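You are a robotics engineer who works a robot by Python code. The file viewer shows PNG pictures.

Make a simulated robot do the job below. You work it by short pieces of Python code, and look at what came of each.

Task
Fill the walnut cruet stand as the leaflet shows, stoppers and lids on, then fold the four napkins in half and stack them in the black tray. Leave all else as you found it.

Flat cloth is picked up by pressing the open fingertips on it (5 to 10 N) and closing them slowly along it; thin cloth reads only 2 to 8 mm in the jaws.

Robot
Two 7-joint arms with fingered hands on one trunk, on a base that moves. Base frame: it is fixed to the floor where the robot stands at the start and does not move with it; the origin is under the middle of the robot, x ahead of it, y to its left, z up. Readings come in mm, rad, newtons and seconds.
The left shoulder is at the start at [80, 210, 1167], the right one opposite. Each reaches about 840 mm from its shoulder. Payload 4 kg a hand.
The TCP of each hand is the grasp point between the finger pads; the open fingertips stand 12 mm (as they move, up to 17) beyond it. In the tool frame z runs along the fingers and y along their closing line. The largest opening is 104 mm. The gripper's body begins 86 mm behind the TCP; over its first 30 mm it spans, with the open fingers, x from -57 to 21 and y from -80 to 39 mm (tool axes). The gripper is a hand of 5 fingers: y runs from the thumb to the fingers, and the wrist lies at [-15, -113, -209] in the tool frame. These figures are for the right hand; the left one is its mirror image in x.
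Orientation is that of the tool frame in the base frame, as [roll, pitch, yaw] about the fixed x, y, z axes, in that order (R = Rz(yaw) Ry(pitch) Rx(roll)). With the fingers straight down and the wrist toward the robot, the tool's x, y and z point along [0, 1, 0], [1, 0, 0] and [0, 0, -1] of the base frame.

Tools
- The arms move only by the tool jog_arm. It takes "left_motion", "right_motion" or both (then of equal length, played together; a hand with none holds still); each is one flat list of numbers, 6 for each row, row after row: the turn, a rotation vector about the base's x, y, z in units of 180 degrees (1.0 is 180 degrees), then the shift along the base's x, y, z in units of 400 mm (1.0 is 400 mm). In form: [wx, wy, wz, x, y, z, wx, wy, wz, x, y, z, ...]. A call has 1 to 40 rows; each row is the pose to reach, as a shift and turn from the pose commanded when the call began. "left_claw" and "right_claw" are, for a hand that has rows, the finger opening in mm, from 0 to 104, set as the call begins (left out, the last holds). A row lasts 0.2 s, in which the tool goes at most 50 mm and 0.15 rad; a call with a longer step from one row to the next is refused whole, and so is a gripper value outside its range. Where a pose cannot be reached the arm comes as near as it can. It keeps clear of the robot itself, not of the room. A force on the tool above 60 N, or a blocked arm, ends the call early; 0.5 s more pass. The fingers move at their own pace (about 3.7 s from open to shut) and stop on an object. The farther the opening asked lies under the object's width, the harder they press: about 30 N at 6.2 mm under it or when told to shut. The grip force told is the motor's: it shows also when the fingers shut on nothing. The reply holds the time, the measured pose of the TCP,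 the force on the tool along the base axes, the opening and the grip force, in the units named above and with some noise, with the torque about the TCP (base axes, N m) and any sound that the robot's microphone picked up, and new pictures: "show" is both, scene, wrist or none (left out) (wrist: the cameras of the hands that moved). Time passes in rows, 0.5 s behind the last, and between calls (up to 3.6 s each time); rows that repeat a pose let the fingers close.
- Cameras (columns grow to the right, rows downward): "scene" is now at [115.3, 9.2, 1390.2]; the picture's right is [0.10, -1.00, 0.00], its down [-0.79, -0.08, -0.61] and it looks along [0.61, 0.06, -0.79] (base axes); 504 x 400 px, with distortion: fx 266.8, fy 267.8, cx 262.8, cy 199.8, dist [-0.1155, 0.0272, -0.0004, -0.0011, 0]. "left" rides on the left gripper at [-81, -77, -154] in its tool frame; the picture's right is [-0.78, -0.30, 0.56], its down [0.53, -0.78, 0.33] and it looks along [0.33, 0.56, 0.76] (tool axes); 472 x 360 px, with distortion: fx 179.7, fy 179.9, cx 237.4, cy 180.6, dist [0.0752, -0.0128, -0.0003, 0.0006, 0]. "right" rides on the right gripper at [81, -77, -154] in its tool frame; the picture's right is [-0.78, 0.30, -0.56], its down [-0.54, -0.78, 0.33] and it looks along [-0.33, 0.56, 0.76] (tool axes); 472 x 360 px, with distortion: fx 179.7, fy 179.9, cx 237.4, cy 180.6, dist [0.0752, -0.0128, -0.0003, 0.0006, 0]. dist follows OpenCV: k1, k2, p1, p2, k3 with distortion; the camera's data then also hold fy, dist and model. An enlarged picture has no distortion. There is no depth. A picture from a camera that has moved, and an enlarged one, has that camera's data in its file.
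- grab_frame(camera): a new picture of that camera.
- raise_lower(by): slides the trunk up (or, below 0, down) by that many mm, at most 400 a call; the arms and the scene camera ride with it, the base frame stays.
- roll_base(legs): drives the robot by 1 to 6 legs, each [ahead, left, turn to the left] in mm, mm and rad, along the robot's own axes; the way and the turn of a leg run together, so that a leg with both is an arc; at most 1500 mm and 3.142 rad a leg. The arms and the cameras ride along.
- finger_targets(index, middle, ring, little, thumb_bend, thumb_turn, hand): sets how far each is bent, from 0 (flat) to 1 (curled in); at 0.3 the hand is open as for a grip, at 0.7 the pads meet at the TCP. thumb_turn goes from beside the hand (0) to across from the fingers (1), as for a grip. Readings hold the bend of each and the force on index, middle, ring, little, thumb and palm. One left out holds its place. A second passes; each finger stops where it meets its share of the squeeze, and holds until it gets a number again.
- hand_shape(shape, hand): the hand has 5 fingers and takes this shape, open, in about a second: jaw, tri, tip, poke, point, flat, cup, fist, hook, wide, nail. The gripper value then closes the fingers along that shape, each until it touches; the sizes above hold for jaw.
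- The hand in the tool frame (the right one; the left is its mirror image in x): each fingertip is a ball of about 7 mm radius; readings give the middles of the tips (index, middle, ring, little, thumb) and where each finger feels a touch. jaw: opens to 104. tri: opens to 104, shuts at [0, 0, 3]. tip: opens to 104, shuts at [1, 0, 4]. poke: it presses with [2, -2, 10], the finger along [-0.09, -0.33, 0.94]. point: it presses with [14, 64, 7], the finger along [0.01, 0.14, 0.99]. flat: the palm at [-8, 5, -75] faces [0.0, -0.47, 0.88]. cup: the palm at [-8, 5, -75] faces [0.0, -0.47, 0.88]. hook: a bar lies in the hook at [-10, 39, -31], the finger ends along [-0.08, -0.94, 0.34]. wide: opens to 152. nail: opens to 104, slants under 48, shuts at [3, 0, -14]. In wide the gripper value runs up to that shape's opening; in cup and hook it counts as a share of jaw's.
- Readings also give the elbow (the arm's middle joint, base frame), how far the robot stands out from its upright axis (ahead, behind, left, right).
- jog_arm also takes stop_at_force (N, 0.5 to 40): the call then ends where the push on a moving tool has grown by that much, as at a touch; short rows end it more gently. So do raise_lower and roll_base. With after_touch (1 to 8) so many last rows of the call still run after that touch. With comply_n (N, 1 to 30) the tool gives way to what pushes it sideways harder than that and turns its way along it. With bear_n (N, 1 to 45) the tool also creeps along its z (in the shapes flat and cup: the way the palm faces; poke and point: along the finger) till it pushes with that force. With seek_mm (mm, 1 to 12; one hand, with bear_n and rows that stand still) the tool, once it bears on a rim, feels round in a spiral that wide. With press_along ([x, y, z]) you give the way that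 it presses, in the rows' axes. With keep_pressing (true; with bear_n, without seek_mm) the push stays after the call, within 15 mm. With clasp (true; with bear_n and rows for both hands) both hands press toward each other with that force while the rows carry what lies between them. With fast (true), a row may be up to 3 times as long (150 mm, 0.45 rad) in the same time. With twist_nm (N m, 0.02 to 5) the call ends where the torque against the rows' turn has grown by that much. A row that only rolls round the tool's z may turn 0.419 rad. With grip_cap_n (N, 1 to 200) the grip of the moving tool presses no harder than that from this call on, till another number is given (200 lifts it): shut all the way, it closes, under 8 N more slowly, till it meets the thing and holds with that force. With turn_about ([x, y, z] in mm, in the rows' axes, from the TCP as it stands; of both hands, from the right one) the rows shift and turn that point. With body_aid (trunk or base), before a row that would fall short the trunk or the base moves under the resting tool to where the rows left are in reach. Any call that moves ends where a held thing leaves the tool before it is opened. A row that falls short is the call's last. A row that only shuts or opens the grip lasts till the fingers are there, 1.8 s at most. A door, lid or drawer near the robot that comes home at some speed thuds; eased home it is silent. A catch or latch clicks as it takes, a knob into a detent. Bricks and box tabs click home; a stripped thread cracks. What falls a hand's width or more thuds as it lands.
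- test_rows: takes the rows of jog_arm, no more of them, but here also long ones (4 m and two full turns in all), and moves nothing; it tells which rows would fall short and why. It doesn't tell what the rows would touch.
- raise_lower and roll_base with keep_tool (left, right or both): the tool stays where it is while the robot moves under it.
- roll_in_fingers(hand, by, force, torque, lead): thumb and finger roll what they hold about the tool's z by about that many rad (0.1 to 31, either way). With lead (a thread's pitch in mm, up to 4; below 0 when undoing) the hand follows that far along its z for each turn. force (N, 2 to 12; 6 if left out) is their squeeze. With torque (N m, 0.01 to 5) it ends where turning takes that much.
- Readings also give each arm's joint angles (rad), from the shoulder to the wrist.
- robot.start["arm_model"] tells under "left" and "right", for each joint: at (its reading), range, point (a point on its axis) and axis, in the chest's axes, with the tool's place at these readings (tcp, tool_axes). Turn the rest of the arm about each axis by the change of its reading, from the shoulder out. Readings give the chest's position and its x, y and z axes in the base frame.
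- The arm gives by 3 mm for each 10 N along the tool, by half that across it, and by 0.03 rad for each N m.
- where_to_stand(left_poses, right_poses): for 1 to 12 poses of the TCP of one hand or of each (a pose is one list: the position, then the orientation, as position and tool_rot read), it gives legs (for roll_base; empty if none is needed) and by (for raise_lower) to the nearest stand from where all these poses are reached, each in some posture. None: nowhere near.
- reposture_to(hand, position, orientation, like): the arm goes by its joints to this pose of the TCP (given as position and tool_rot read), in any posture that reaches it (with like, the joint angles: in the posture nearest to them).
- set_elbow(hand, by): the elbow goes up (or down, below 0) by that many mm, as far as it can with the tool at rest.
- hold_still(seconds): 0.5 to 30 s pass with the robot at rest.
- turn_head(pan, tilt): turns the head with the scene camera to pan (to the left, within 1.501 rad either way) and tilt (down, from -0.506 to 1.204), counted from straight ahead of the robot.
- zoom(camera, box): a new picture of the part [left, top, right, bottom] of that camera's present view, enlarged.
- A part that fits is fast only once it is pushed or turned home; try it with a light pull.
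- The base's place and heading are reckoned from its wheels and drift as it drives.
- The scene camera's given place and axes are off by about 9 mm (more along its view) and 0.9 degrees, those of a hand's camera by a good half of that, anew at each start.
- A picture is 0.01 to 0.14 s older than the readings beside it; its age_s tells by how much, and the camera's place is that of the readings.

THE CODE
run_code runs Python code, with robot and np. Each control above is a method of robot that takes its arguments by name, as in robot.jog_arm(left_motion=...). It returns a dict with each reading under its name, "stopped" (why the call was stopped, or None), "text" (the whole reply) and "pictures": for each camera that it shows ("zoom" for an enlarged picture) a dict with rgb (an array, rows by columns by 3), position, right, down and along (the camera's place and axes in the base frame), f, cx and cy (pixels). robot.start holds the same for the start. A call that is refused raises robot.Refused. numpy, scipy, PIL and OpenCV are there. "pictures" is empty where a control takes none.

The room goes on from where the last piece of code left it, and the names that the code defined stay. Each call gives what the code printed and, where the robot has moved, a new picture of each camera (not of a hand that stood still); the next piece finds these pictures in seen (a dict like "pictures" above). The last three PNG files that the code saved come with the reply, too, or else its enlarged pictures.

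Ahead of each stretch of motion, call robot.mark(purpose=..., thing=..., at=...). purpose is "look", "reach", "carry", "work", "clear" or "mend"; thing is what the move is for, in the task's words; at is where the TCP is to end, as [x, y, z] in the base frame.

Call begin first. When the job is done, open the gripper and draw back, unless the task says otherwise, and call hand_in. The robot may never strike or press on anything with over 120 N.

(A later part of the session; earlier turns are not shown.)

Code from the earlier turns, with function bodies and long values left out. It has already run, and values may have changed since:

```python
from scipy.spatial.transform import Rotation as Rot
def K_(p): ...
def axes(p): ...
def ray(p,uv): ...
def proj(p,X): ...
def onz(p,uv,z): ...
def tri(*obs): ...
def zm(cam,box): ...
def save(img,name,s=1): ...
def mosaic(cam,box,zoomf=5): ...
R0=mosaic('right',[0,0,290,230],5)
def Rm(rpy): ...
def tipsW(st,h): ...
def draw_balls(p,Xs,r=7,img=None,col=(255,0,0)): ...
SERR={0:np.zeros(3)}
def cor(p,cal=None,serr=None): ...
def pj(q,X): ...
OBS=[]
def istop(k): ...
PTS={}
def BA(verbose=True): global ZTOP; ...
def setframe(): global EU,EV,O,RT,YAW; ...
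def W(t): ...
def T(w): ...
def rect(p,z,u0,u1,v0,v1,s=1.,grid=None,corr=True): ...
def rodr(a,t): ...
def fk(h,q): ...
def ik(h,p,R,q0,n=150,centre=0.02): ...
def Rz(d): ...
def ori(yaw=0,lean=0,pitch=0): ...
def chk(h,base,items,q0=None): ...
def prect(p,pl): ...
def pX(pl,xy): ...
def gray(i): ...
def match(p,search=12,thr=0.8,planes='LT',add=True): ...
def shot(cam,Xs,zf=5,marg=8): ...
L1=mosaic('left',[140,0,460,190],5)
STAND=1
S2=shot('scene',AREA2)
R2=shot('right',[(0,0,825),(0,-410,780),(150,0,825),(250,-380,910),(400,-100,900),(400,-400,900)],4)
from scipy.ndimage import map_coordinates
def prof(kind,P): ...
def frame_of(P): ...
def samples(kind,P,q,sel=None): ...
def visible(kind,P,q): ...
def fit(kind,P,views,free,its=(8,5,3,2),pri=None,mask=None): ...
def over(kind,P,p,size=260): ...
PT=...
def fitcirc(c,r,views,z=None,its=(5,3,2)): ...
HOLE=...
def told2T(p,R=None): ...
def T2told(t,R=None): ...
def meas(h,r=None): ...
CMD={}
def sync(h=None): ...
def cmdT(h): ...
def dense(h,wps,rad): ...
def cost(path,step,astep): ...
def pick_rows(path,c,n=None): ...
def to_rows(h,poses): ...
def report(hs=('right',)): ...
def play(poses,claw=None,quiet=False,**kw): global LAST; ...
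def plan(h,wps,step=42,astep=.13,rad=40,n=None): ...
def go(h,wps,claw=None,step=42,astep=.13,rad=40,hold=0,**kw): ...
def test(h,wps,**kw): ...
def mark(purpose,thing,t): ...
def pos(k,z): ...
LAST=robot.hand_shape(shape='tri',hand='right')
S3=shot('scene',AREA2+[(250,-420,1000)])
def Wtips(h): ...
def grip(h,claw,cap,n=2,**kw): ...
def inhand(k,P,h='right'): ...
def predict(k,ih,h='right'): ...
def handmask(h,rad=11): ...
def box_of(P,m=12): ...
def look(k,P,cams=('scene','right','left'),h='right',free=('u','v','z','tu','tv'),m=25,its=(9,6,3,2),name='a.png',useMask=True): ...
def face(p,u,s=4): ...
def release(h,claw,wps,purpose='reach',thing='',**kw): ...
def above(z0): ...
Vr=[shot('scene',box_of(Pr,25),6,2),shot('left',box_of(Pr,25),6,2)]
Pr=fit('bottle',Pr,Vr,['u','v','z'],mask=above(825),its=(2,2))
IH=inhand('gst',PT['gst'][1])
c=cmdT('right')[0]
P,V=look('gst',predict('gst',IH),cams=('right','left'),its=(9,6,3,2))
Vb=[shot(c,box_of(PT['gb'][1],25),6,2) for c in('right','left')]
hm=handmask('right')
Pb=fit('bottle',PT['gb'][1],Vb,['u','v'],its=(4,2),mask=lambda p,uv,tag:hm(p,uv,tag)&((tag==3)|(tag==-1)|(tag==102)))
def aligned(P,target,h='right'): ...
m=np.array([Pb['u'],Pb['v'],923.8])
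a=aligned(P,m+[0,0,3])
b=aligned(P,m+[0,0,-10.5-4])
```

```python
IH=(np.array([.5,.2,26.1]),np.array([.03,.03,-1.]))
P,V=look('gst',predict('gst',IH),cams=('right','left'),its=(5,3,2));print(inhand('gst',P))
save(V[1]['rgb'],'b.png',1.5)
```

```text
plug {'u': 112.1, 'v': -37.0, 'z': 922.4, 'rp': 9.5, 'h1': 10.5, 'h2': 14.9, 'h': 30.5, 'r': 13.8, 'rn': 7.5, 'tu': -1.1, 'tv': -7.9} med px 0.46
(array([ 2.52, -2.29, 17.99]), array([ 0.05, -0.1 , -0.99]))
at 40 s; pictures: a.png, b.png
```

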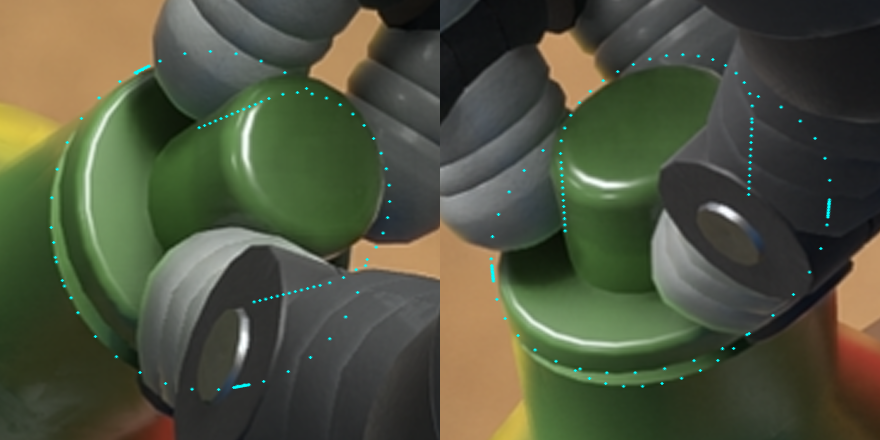

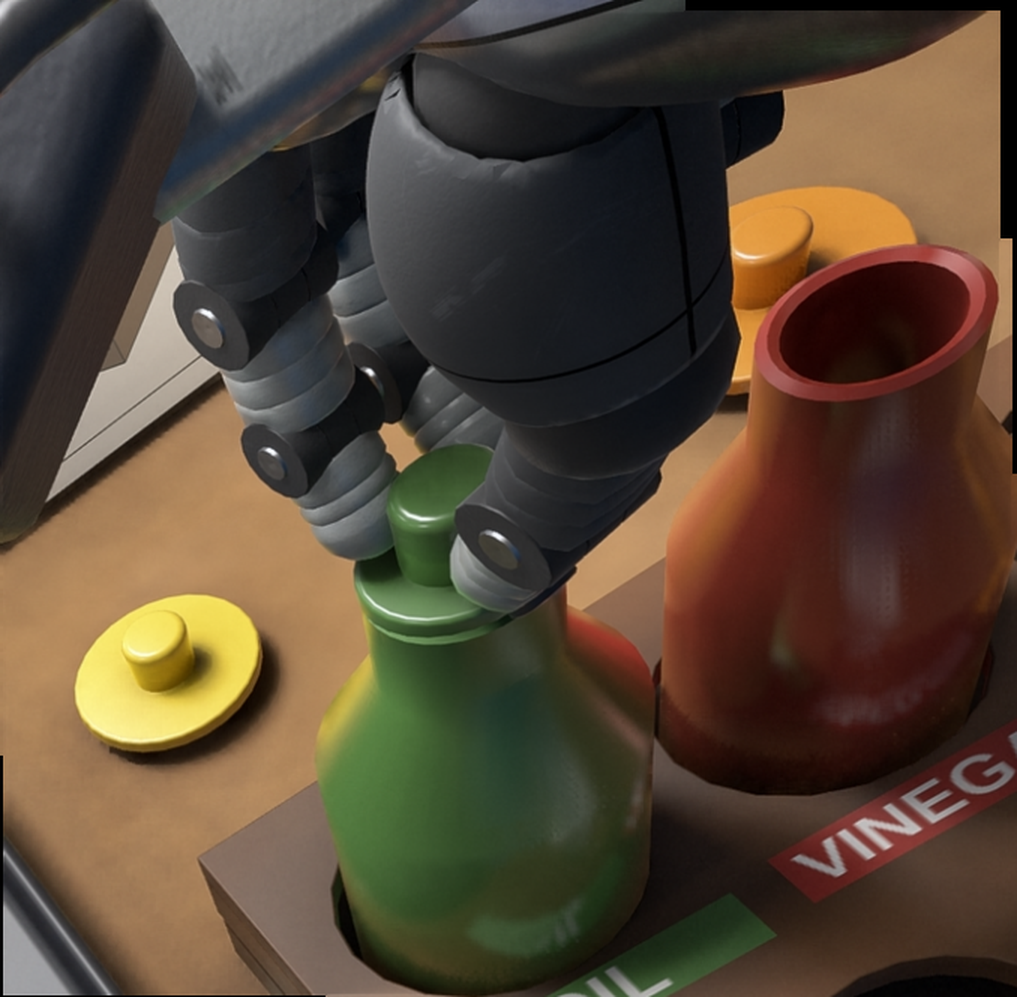

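```python
mark('work','green stopper',cmdT('right')[0]-[0,0,2])
r=play({'right':[cmdT('right')]*5},bear_n=12);print(r['text'])
V=[shot(c,box_of(predict('gst',IH),14),6,2) for c in('left',)];save(V[0]['rgb'],'b.png',1.5)
```

```text
right t 41.3 at [114.08 -39.71 939.9 ] off cmd [ 0.26  0.36 -0.5 ] [ 0.23 -0.06 -0.  ] F [1.1, 2.0, 12.4] M [-0.3, 0.18, -0.06] open 8.9 grip 12.3 [15.7, 7.4, 0.0, 0.0, 10.8, 0.0] 
   q [-0.489, 0.564, -0.288, 1.497, -0.281, -1.511, 0.726] elbow [-182. -255.  993.] stopped None
  >> left_mean force [0.11, 0.67, 0.79]
  >> right_mean force [0.67, 1.82, 9.43]
  >> right_touch [[4.7, 8.4, 7.3], [-4.7, 5.3, 5.4], None, None, [0.0, -8.1, 3.2]]
  >> right joints allow a turn about the tool's z of [1.92, -2.793]
clock: 41.3
left_position: [533.5, 373.7, 1026.3]
left_tool_rot: [-3.138, 0.002, 1.74]
left_contact_force: [0.2, 0.7, 0.7]
left_mean force: [0.11, 0.67, 0.79]
left_moment: [-0.12, 0.11, -0.11]
left_gripper_width: 103.7
left_grasp_force: 0.0
left_shape: jaw
left_bend: [0.3, 0.3, 0.3, 0.3, 0.3, 0.97]
left_finger forces: [0.0, 0.0, 0.0, 0.0, 0.0, 0.0]
left_fingertips: [[-6.4, 58.0, 2.8], [10.8, 59.1, 4.1], [28.8, 59.6, -0.4], [43.1, 57.0, -19.2], [-0.5, -59.2, 1.9]]
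left_joint angles: [1.265, 0.805, -1.264, 2.274, 0.656, -1.702, 0.539]
left_elbow: [229.0, 500.0, 1044.0]
right_position: [665.6, 219.8, 939.9]
right_tool_rot: [3.107, -0.037, 1.745]
right_contact_force: [1.1, 2.0, 12.4]
right_mean force: [0.67, 1.82, 9.43]
right_moment: [-0.3, 0.18, -0.06]
right_gripper_width: 8.9
right_grasp_force: 12.3
right_shape: tri
right_bend: [0.69, 0.7, 1.0, 1.0, 0.66, 1.0]
right_finger forces: [15.7, 7.4, 0.0, 0.0, 10.8, 0.0]
right_fingertips: [[7.6, 10.1, 4.6], [-10.1, 7.8, 2.7], [-25.5, -4.1, -66.4], [-36.2, -5.6, -70.4], [0.1, -13.6, 2.7]]
right_touch: [[4.7, 8.4, 7.3], [-4.7, 5.3, 5.4], -, -, [0.0, -8.1, 3.2]]
right_joint angles: [-0.489, 0.564, -0.288, 1.497, -0.281, -1.511, 0.726]
right_elbow: [409.0, -42.0, 993.0]
right joints allow a turn about the tool's z of: [1.92, -2.793]
trunk travel left (down, up): [-632.0, 208.0]
robot x, y, heading: [175.5, 68.3, 0.176]
stands out: [560.0, 270.0, 490.0, 300.0]
chest position: [177.7, 68.7, 1256.5]
chest axes: [[0.9853, 0.171, -0.0009], [-0.171, 0.9853, -0.001], [0.0007, 0.0011, 1.0]]
head pan, tilt: [0.098, 0.913]
at 41 s; pictures: scene, b.png
```

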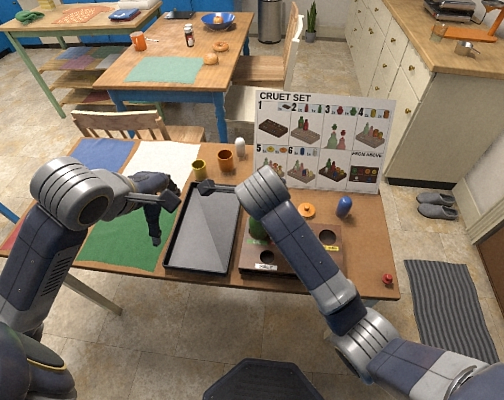

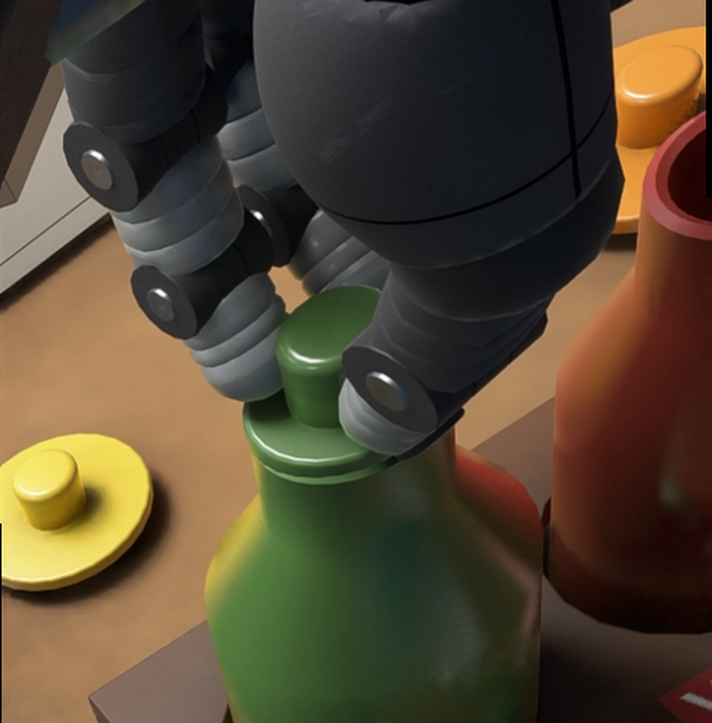

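```python
Pq=dict(PT['gst'][1]);Pq.update(u=20,v=-394.6)
Pq=fit('plug',Pq,[S3,R2,L1,R0],['u','v'],its=(5,3,2));PT['rst']=('plug',Pq)
c=meas('right')[0];sync('right')
mark('clear','green stopper',[c[0],c[1],975])
play({'right':[(c+[0,0,.5],cmdT('right')[1])]},32,quiet=True)
g=pos('rst',808.5)+[-.6,0,0]
mark('reach','red stopper',g)
go('right',[[c[0],c[1],985],([85,-190,975],ori()),[g[0],g[1],870],[g[0],g[1],830],g],rad=30)
grip('right',0,12)
IH=inhand('rst',PT['rst'][1]);print(IH)
Ps=dict(PT['gst'][1]);Ps.update(u=113.8,v=-39,z=913.5)
Vs=[shot('scene',box_of(Ps,30),6,2),shot('left',box_of(Ps,30),6,2)]
Ps=fit('plug',Ps,Vs,['u','v','z'],its=(4,2),mask=lambda p,uv,tag:(tag>=3)&(tag<100)|(tag==104));save(np.hstack([over('plug',Ps,p,400) for p in Vs]),'b.png')
```

```text
plug {'u': 19.6, 'v': -394.3, 'z': 780.4, 'rp': 9.5, 'h1': 10.5, 'h2': 14.9, 'h': 30.5, 'r': 13.8, 'rn': 7.5, 'tu': 0.0, 'tv': 0.0} med px 0.49
right t 47.0 at [  17.9  -395.57  802.1 ] off cmd [-1.12 -1.25 -6.4 ] [-0.4   0.49 -0.16] F [-0.3, 1.5, 2.7] M [-0.17, 0.24, -0.09] open 34.0 grip 0.1 [0.0, 0.1, 0.0, 0.1, 0.0, 0.1] 
   q [0.204, -0.141, 0.173, 1.813, 0.264, -1.077, -0.417] elbow [-372. -302.  962.] stopped None
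  >> right joints allow a turn about the tool's z of [2.094, -3.491]
right t 48.5 at [  18.6  -395.59  804.1 ] off cmd [-0.41 -1.27 -4.4 ] [-0.51  0.32 -0.28] F [0.2, 2.2, 5.0] M [-0.19, 0.15, -0.24] open 17.9 grip 4.5 [1.7, 1.8, 0.0, 0.0, 4.3, 0.1] 
   q [0.204, -0.14, 0.173, 1.817, 0.262, -1.08, -0.414] elbow [-372. -303.  962.] stopped None
  >> left_mean force [-0.87, -0.06, -0.73]
  >> right_mean force [0.03, 1.62, 3.65]
  >> right_touch [[7.0, 10.5, 7.8], [-5.1, 11.1, 10.6], None, None, [1.1, -14.3, 6.2]]
  >> right joints allow a turn about the tool's z of [2.094, -3.491]
[[8.9, 14.1, 3.9], [-9.4, 13.3, 3.8], [-25.1, -7.2, -59.6], [-36.3, -8.3, -65.7], [0.0, -16.4, 2.3]]
(array([ 1.49,  1.14, 23.73]), array([-0.01, -0.01, -1.  ]))
plug {'u': 115.3, 'v': -39.5, 'z': 912.6, 'rp': 9.5, 'h1': 10.5, 'h2': 14.9, 'h': 30.5, 'r': 13.8, 'rn': 7.5, 'tu': 0.0, 'tv': 0.0} med px 0.31
at 49 s; pictures: scene, right, b.png
```

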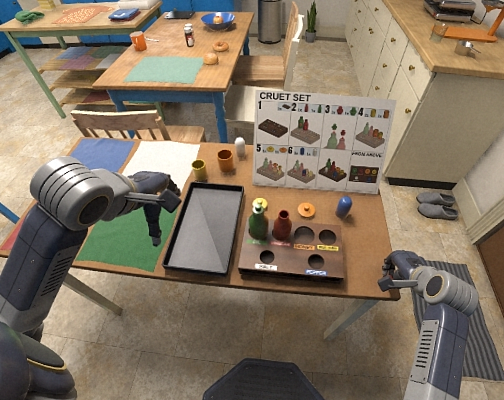

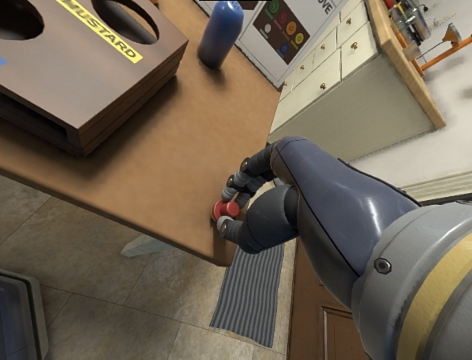

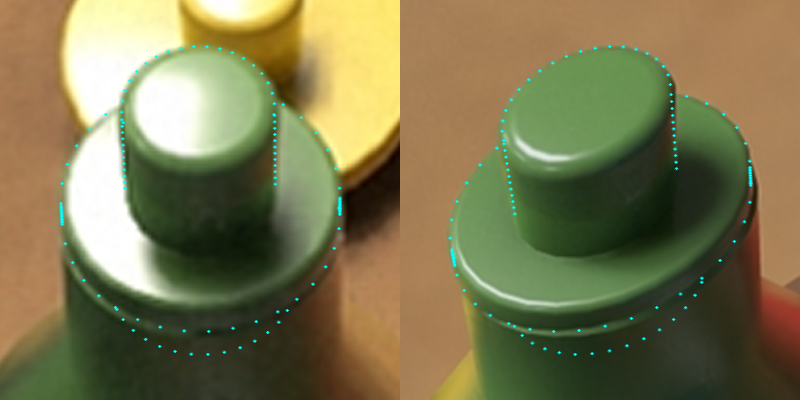

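```python
CMD['right']=T2told(np.array([18.1,-395.6,802.6]),meas('right')[1])
P,V=look('rst',PT['rst'][1],cams=('right',),free=('u','v'),its=(6,3,2))
g=np.array([P['u']-.6,P['v'],808.5])
mark('mend','red stopper',g)
go('right',[(g,ori())],claw=24,step=4,hold=1)
grip('right',0,12)
PT['rst']=('plug',P);IH=inhand('rst',P);print(IH)
P,V=look('rst',P,cams=('right',),free=('u','v','tu','tv'),its=(6,3,2),name='b.png')
```

```text
plug {'u': 20.0, 'v': -394.6, 'z': 780.4, 'rp': 9.5, 'h1': 10.5, 'h2': 14.9, 'h': 30.5, 'r': 13.8, 'rn': 7.5, 'tu': 0.0, 'tv': 0.0} med px 0.3
right t 50.0 at [  19.94 -394.29  808.4 ] off cmd [ 0.51  0.29 -0.1 ] [-0.    0.09  0.24] F [0.6, 1.7, 0.3] M [-0.21, 0.11, -0.14] open 22.6 grip 0.1 [0.1, 0.0, 0.1, 0.0, 0.1, 0.0] 
   q [0.206, -0.133, 0.176, 1.824, 0.276, -1.096, -0.424] elbow [-370. -303.  962.] stopped None
  >> right joints allow a turn about the tool's z of [2.094, -3.491]
right t 51.7 at [  19.82 -394.38  808.3 ] off cmd [ 0.39  0.21 -0.2 ] [-0.    0.09  0.24] F [-0.2, 1.7, 0.6] M [-0.24, -0.06, -0.21] open 7.7 grip 11.8 [6.4, 5.8, 0.0, 0.0, 11.5, 0.1] 
   q [0.206, -0.134, 0.176, 1.824, 0.278, -1.096, -0.424] elbow [-370. -303.  962.] stopped None
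  >> left_mean force [-0.88, -0.1, -0.69]
  >> right_mean force [0.16, 1.66, 0.71]
  >> right_touch [[5.0, 8.1, 3.6], [-5.7, 7.2, 4.2], None, None, [-0.2, -5.7, 2.5]]
  >> right joints allow a turn about the tool's z of [2.094, -3.491]
[[8.4, 11.8, 4.7], [-10.0, 10.1, 4.3], [-24.4, -5.5, -61.7], [-35.6, -5.4, -68.6], [0.2, -10.4, 3.0]]
(array([-0.21,  0.25, 27.95]), array([ 0., -0., -1.]))
plug {'u': 19.9, 'v': -396.4, 'z': 780.4, 'rp': 9.5, 'h1': 10.5, 'h2': 14.9, 'h': 30.5, 'r': 13.8, 'rn': 7.5, 'tu': -4.9, 'tv': 0.2} med px 0.21
at 52 s; pictures: scene, right, a.png, b.png
```

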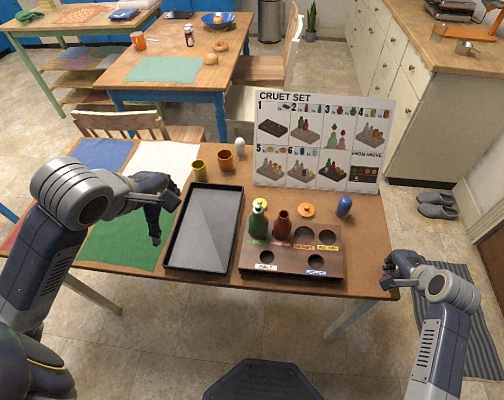

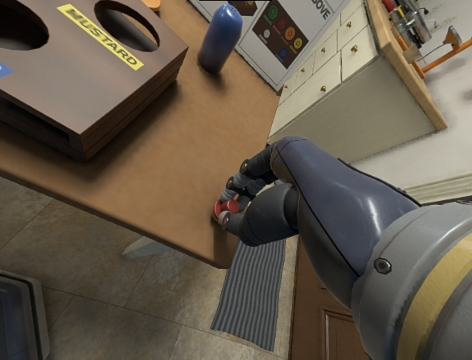

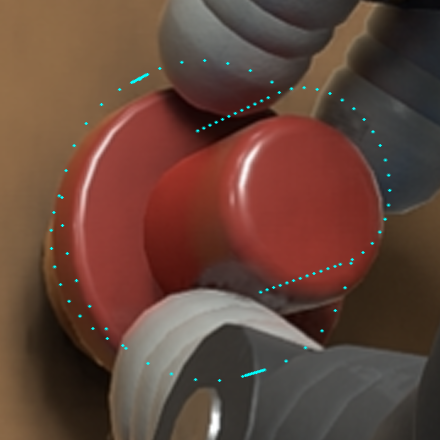

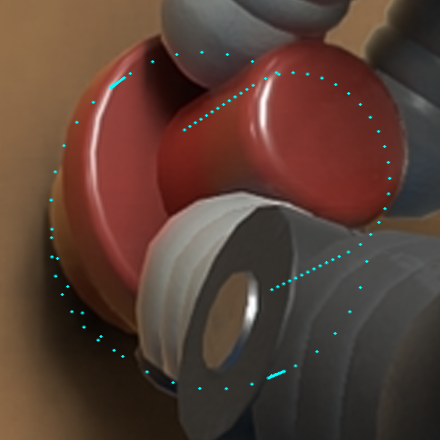

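```python
m=pos('rb',PT['rb'][1]['z']+PT['rb'][1]['h']);print(m)
mark('carry','red stopper',m+[0,0,17])
c=cmdT('right')[0]
go('right',[[c[0],c[1],870],[80,-220,960],[m[0]-2,m[1],968],[m[0]-2,m[1],948]],rad=35,hold=1)
print(LAST['right_fingertips'])
IH=(np.array([-.3,2.,27.]),np.array([0,0,-1.]))
def multi(k,P0,V,h='right',free=('u','v','z','tu','tv'),mask=None,its=(10,7,4,2)):
    return fit(PT[k][0],P0,V,list(free),its=its,mask=mask or handmask(h,9),pri={'tu':3,'tv':3,'u':3,'v':3,'z':2})
P0=predict('rst',IH);V=[shot(c,box_of(P0,22),6,2) for c in('right','left','scene')]
P=multi('rst',P0,V[:2],its=(16,10,6,3,2));print(inhand('rst',P))
save(np.hstack([over('plug',P,p,440) for p in V]),'a.png');save(V[1]['rgb'],'b.png',1.3)
```

```text
[ 116.64 -103.82  913.75]
right t 54.8 at [ 114.56 -103.07  947.7 ] off cmd [-0.09  0.75 -0.3 ] [-0.    0.09  0.24] F [-0.2, -1.1, 0.4] M [0.26, 0.08, -0.19] open 5.3 grip 12.4 [5.2, 5.2, 0.0, 0.1, 11.0, 0.1] 
   q [-0.379, 0.506, -0.246, 1.63, -0.243, -1.583, 0.559] elbow [-191. -275.  985.] stopped None
  >> right_touch [[5.7, 6.8, 4.0], [-6.0, 7.2, 4.2], None, None, [0.3, -5.8, 3.1]]
  >> right joints allow a turn about the tool's z of [2.443, -3.142]
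[[9.0, 10.8, 3.1], [-10.0, 10.1, 4.3], [-24.9, -3.7, -66.4], [-36.8, -5.1, -70.4], [-1.2, -11.1, 2.4]]
plug {'u': 115.6, 'v': -102.5, 'z': 920.2, 'rp': 9.5, 'h1': 10.5, 'h2': 14.9, 'h': 30.5, 'r': 13.8, 'rn': 7.5, 'tu': 11.7, 'tv': 7.7} med px 0.44
(array([ 0.6 ,  1.13, 27.53]), array([-0.2 ,  0.13, -0.97]))
at 55 s; pictures: scene, right, a.png, b.png
```

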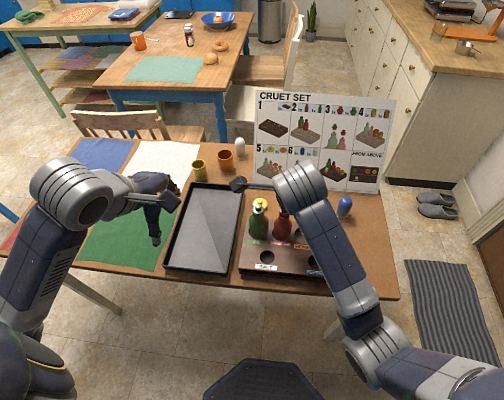

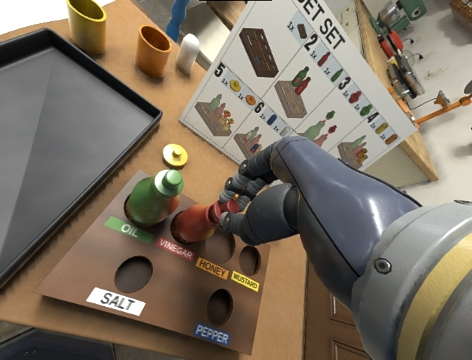

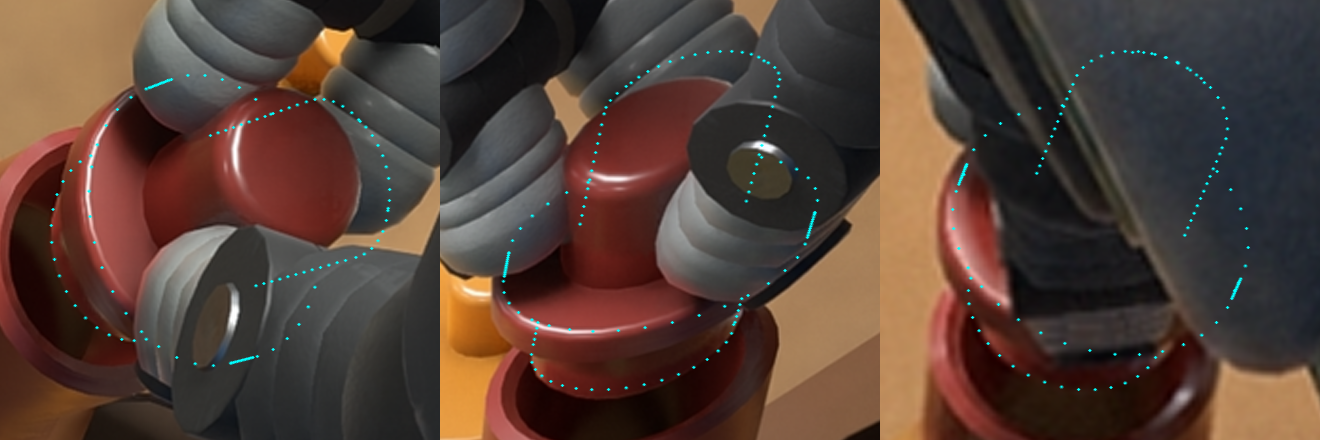

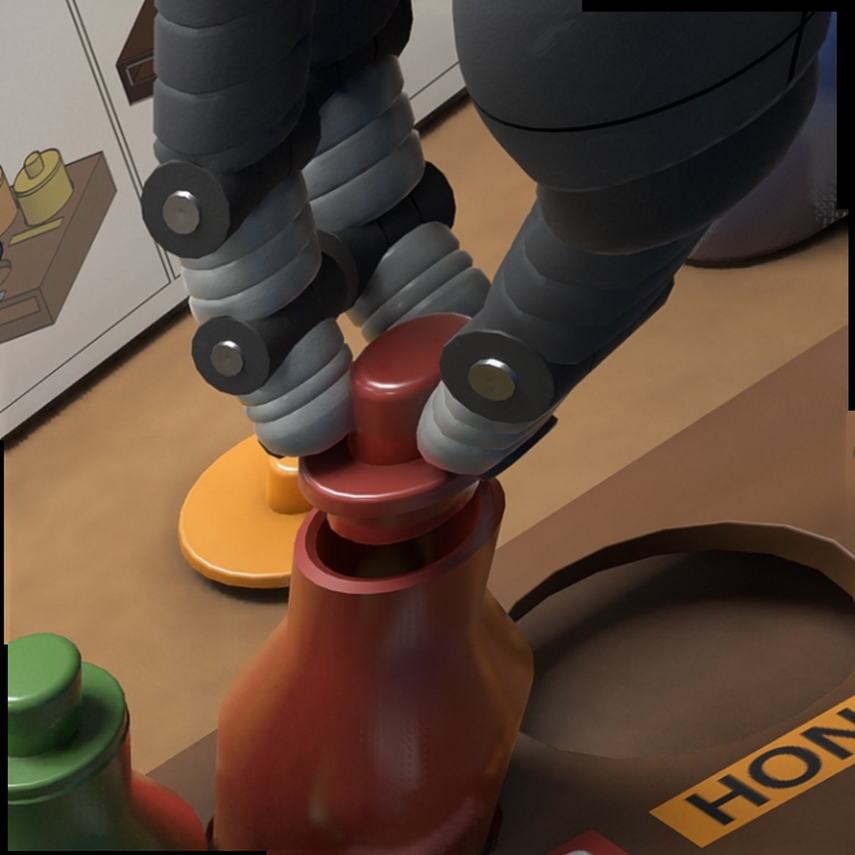

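```python
import io,contextlib
def score(kind,P,V,mask):
    tot=[]
    for p in V:
        q=cor(p);keep,sel=visible(kind,P,q);uv,n,tag=samples(kind,P,q,sel);keep&=mask(p,uv,tag);uv,n=uv[keep],n[keep]
        a,b=[np.stack([map_coordinates(p['sm'][...,c],[xy[:,1],xy[:,0]],order=1) for c in range(3)],-1) for xy in(uv+n*1.2,uv-n*1.2)]
        tot+=list(np.minimum(np.linalg.norm(a-b,axis=1),40))
    return np.mean(tot)
def best(k,P0,V,h='right',mask=None,n=14,sd=(1.2,1.2,1,2.5,2.5),free=('u','v','z','tu','tv'),its=(7,4,2)):
    mask=mask or handmask(h,9);rng=np.random.default_rng(0);out=[]
    for i in range(n):
        Q=dict(P0)
        if i:
            for a,s in zip(('u','v','z','tu','tv'),sd):
                if a in free: Q[a]+=rng.normal()*s
        with contextlib.redirect_stdout(io.StringIO()): Q=fit(PT[k][0],Q,V,list(free),its=its,mask=mask,pri={'tu':3,'tv':3,'u':3,'v':3,'z':2})
        out.append((score(PT[k][0],Q,V,mask),Q))
    out.sort(key=lambda a:-a[0])
    for s,Q in out[:3]: print(round(s,1),[round(Q[a],1) for a in('u','v','z','tu','tv')])
    return out[0][1]
P0=predict('rst',(np.array([.3,1.5,27.]),np.array([0,0,-1.])))
P=best('rst',P0,V[:2]);print(inhand('rst',P))
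save(np.hstack([over('plug',P,p,440) for p in V]),'a.png')
```

```text
30.7 [116.8, -104.2, 919.0, -1.4, 3.5]
30.6 [116.8, -104.2, 919.0, -1.5, 3.6]
30.5 [116.8, -104.1, 919.0, -1.4, 3.4]
(array([-1.12,  2.27, 28.74]), array([ 0.02,  0.06, -1.  ]))
at 55 s; pictures: a.png
```

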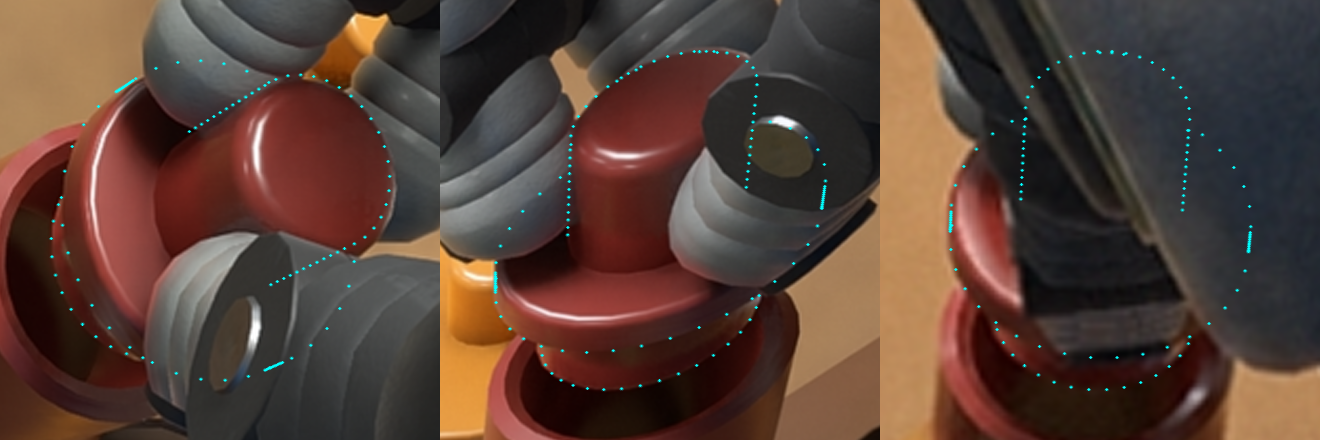

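```python
Vb=[shot(c,box_of(PT['rb'][1],15),6,2) for c in('right','left')];hm=handmask('right')
Pb=fit('bottle',PT['rb'][1],Vb,['u','v'],its=(4,2),mask=lambda p,uv,tag:hm(p,uv,tag)&((tag==3)|(tag==-1)|(tag==102)))
m=np.array([Pb['u'],Pb['v'],913.8])
a=aligned(P,m+[0,0,2.5]);b=aligned(P,m+[0,0,-10.5-7]);print(a[0],b[0])
mark('work','red stopper',b[0]+[0,0,6])
go('right',[a,b],step=3,astep=.03,rad=1,stop_at_force=12);print(LAST['right_fingertips'])
V=[shot(c,box_of(P,22),6,2) for c in('left','right')];save(V[0]['rgb'],'b.png',1.3);save(V[1]['rgb'],'c.png',1.3)
```

```text
bottle {'u': 116.5, 'v': -103.6, 'z': 800.5, 'r': 23.8, 'h1': 68.5, 'h2': 90.6, 'h': 113.3, 'rn': 14.0, 'ri': 10.8, 'tu': 0.0, 'tv': 0.0} med px 0.48
[ 112.65 -103.98  945.18] [ 112.65 -103.98  925.18]
right t 57.2 at [ 113.31 -103.27  930.1 ] off cmd [0.66 0.72 4.92] [ 0.28 -0.06  0.2 ] F [-1.0, -0.3, 10.3] M [-0.09, 0.01, -0.01] open 6.7 grip 12.2 [6.3, 8.7, 0.0, 0.1, 15.0, 0.1] 
   q [-0.37, 0.414, -0.255, 1.656, -0.278, -1.456, 0.593] elbow [-215. -285.  974.] stopped None
  >> right_touch [[6.8, 7.1, 3.2], [-7.6, 6.3, 7.8], None, None, [-0.2, -7.3, 5.5]]
  >> right joints allow a turn about the tool's z of [2.618, -3.665]
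[[9.0, 10.8, 3.1], [-10.1, 9.8, 3.3], [-24.9, -3.7, -66.4], [-36.8, -5.1, -70.4], [-0.2, -9.8, 2.9]]
at 57 s; pictures: scene, right, b.png, c.png
```

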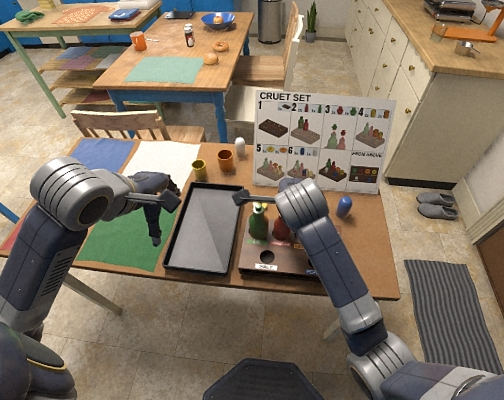

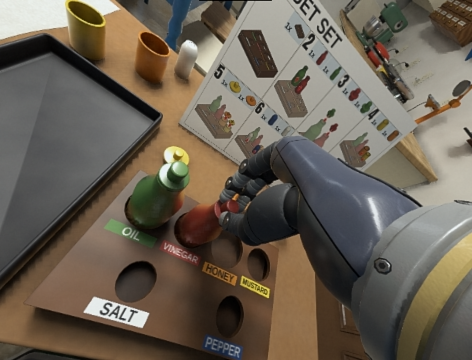

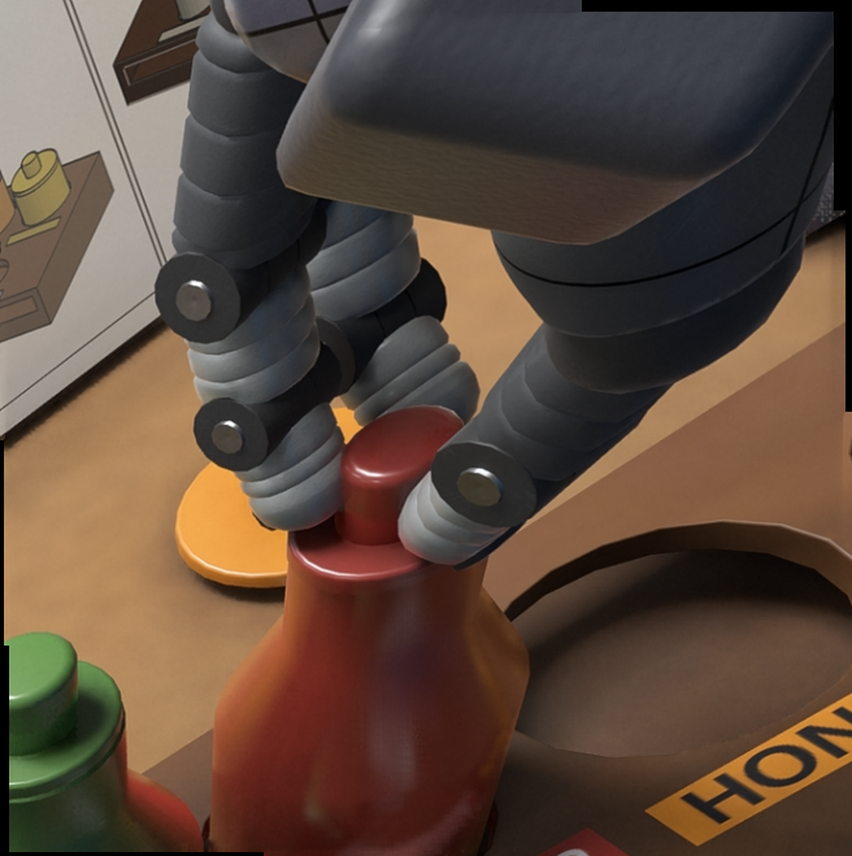

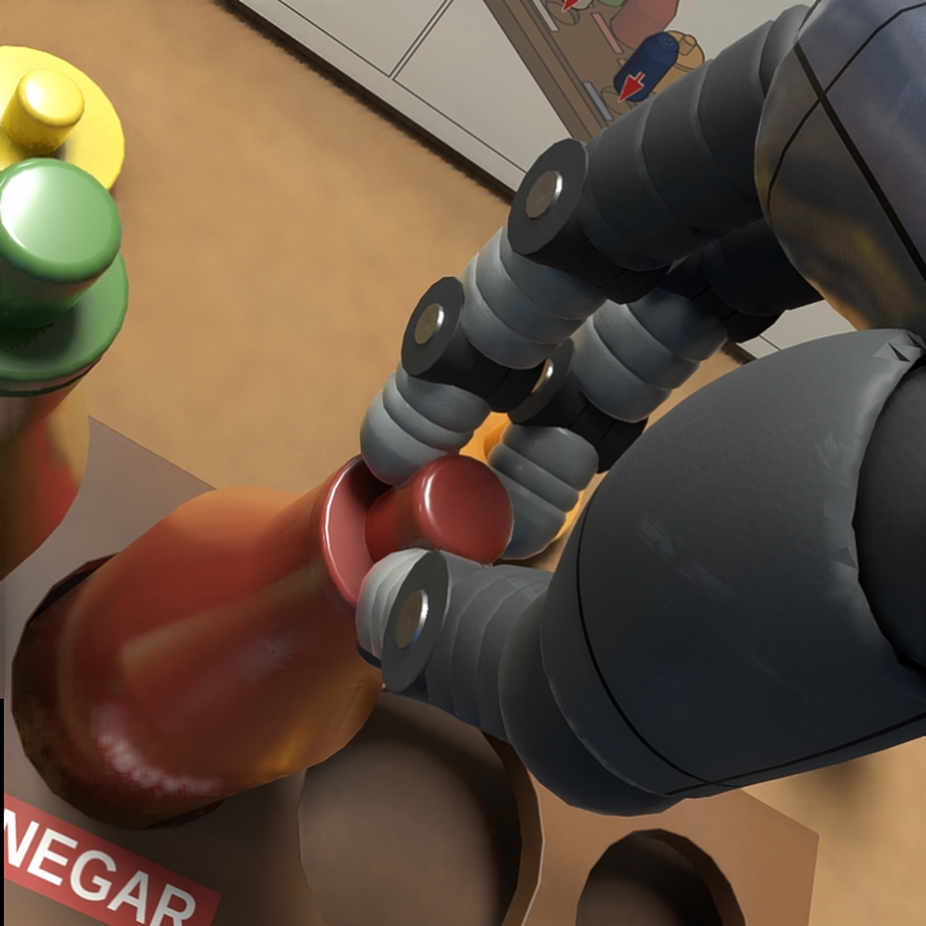

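```python
c=meas('right')[0]
mark('clear','red stopper',[c[0],c[1],985])
play({'right':[(cmdT('right')[0]+[0,0,4],cmdT('right')[1])]},30,quiet=True)
go('right',[[c[0],c[1],965],([c[0]+35,c[1],985],ori())],claw=78,rad=20)
def base():
    t=told2T(LAST['chest position']);a=np.array(LAST['chest axes'][0])@RT;return t,np.degrees(np.arctan2(a[1],a[0]))+SERR[STAND][2]
print(base())
def roll(u,v,hd=0,**kw):
    global LAST,STAND
    t,h0=base();d=Rz(-(h0+hd)/2)@np.array([u-t[0],v-t[1],0])
    off={h:(CMD[h][0]-np.array(LAST[h+'_position']),CMD[h][1]@Rm(LAST[h+'_tool_rot']).T) for h in CMD}
    LAST=robot.roll_base(legs=[[float(d[0]),float(d[1]),float(np.radians(hd-h0))]],**kw)
    SERR[STAND+1]=SERR[STAND].copy();STAND+=1;sync();print(LAST['stopped'],base())
mark('reach','orange honey jar',[c[0]+35+140,c[1]+185,985])
roll(-250,80)
S5=shot('scene',[(-10,230,780),(-10,-330,780),(480,230,850),(460,0,1000),(480,-400,1000)],4)
R5=shot('right',[(336,240,780),(480,230,850),(480,-20,900),(250,230,780),(150,-50,825)],4)
L5=shot('left',[(336,240,780),(480,230,850),(480,-200,1000),(0,0,825),(150,-100,825)],4)
for p in(S5,R5,L5): match(p)
save(S5['rgb'],'a.png');save(R5['rgb'],'b.png');save(L5['rgb'],'c.png')
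```

```text
right t 59.2 at [ 148.05 -102.33  985.1 ] off cmd [-0.26  0.94  0.1 ] [0.23 0.21 0.24] F [-0.6, 0.7, 1.3] M [0.03, -0.06, -0.07] open 79.1 grip 0.1 [0.0, 0.1, 0.1, 0.0, 0.0, 0.0] 
   q [-0.367, 0.66, -0.216, 1.539, -0.199, -1.63, 0.508] elbow [-154. -261. 1007.] stopped None
  >> right joints allow a turn about the tool's z of [1.92, -2.618]
(array([-390.73, -107.65, 1256.4 ]), np.float64(0.2781182302131321))
None (array([-249.91,   80.46, 1256.3 ]), np.float64(-0.15705071686944508))
scene [('L', 27, array([7.84, 5.54], dtype=float32)), ('T', 5, array([1.49, 1.25], dtype=float32))]
right [('L', 1, array([-0.  , -2.13], dtype=float32))]
left [('L', 1, array([-0.54, -1.54], dtype=float32))]
at 62 s; pictures: scene, right, left, a.png, b.png, c.png
```

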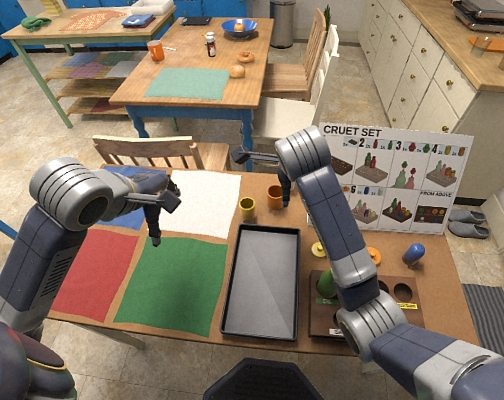

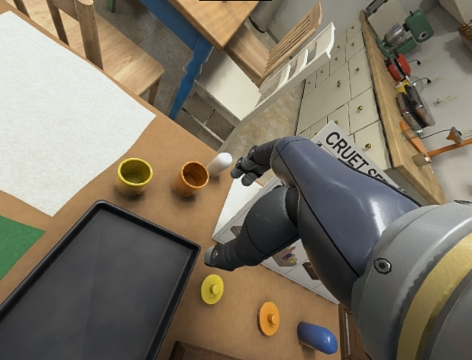

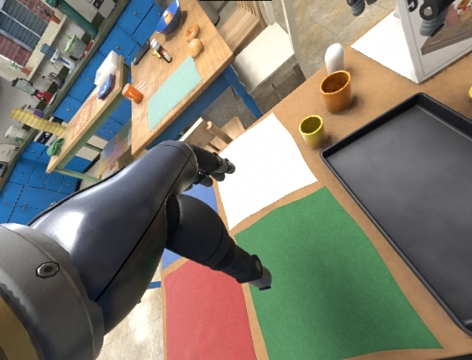

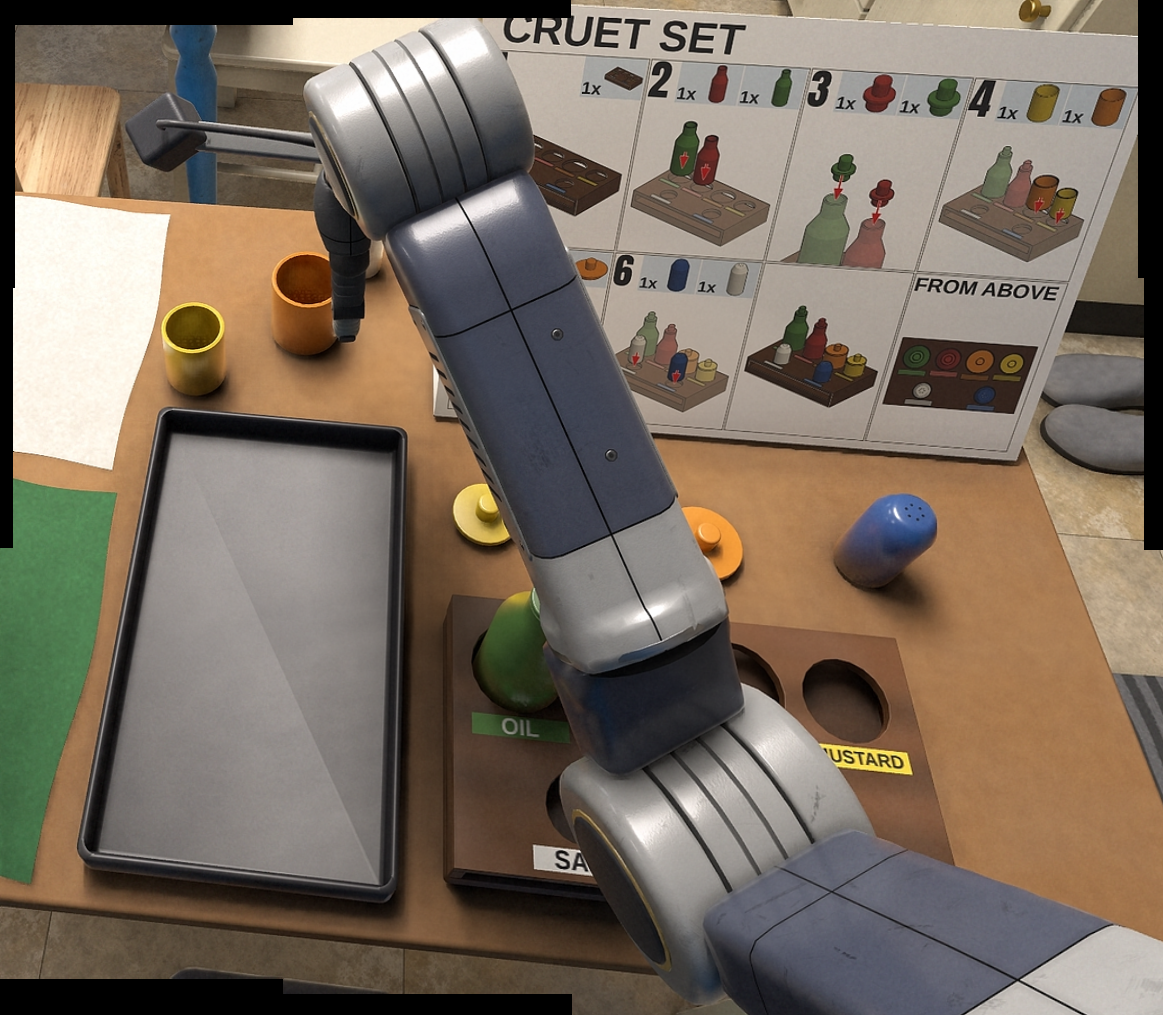

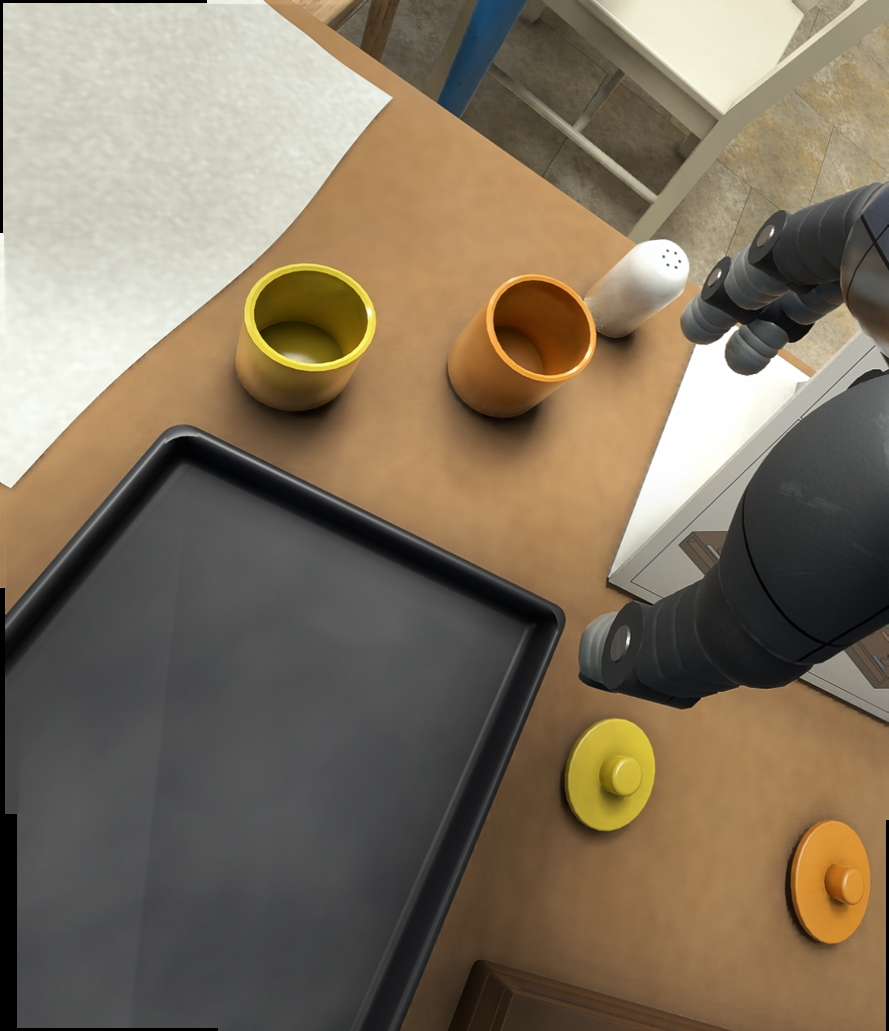

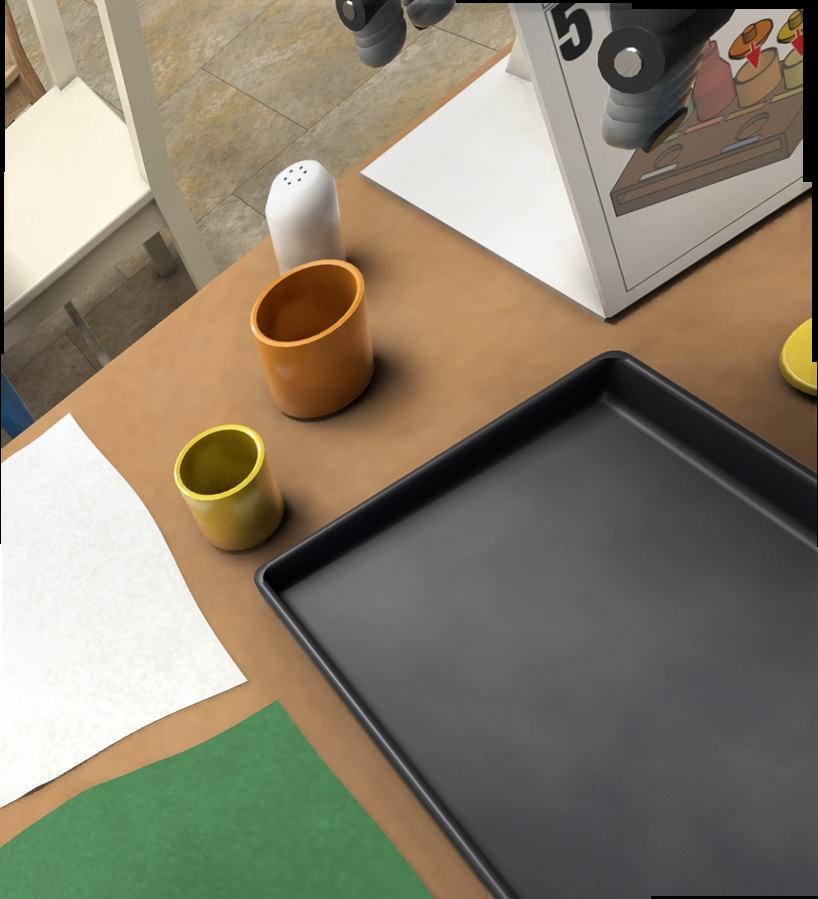

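```python
OBS[:]=[o for o in OBS if o[0] is not R5 and o[0] is not L5]
sol=BA();setframe()
for o in OBS:
    if o[0] is S5 and o[1][0]=='T': print(o[1],pj(cor(S5),PTS[o[1]])[0]-o[2])
for k in('oj','yj','salt'):
    kind,P=PT[k];PT[k]=(kind,fit(kind,P,[S5,R5,L5] if k!='salt' else [R5,L5,S2],['u','v','h','r'],its=(10,6,3,2)))
save(np.vstack([np.hstack([over(*PT[k],p,300) for p in(S5,R5,L5)]) for k in('oj','yj','salt')]),'a.png')
print(base(),meas('right'))
```

```text
scene [-4.34 -4.71 20.96  0.26  0.36  0.21] sd [0.58 0.54 0.87 0.03 0.03 0.02]
left [-2.24  0.35  5.5   0.09  0.07  0.36] sd [0.47 0.46 0.84 0.03 0.03 0.03]
right [ 4.92  6.89  2.41 -0.5  -0.42 -0.08] sd [0.5  0.44 0.81 0.02 0.02 0.02]
ztop 825.05 sd 0.76 stands {1: array([-0.45, -0.05,  0.1 ]), 2: array([0.57, 1.1 , 0.22])}
scene 50 rms px 0.72; right 50 rms px 0.67; left 65 rms px 0.99; scene 45 rms px 0.14; scene 59 rms px 0.11; right 41 rms px 0.24; left 46 rms px 0.17; scene 39 rms px 0.22; right 33 rms px 0.27; left 18 rms px 0.3; scene 61 rms px 0.16; right 20 rms px 0.19; right 36 rms px 0.21; scene 32 rms px 0.15; 
T_0 [-0.12  0.14]
T_1 [-0.1   0.12]
T_9 [0.1  0.12]
T_10 [0.12 0.08]
T_11 [-0.1   0.06]
jar {'u': 385.2, 'v': 109.8, 'z': 780.6, 'r': 24.0, 'h': 65.3, 'ri': 23.7, 'tu': 0.0, 'tv': 0.0} med px 0.37
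jar {'u': 336.0, 'v': 189.6, 'z': 780.6, 'r': 20.0, 'h': 59.5, 'ri': 19.7, 'tu': 0.0, 'tv': 0.0} med px 0.33
shaker {'u': 458.4, 'v': 69.3, 'z': 780.6, 'r': 17.9, 'h1': 59.0, 'h': 74.7, 'rn': 9.7, 'tu': 0.0, 'tv': 0.0} med px 0.4
(array([-249.2 ,   80.75, 1256.3 ]), np.float64(-0.039756664220100324)) (array([289.85,  82.77, 985.1 ]), array([[ 0.,  1., -0.],
       [ 1., -0.,  0.],
       [ 0., -0., -1.]]))
at 62 s; pictures: a.png
```

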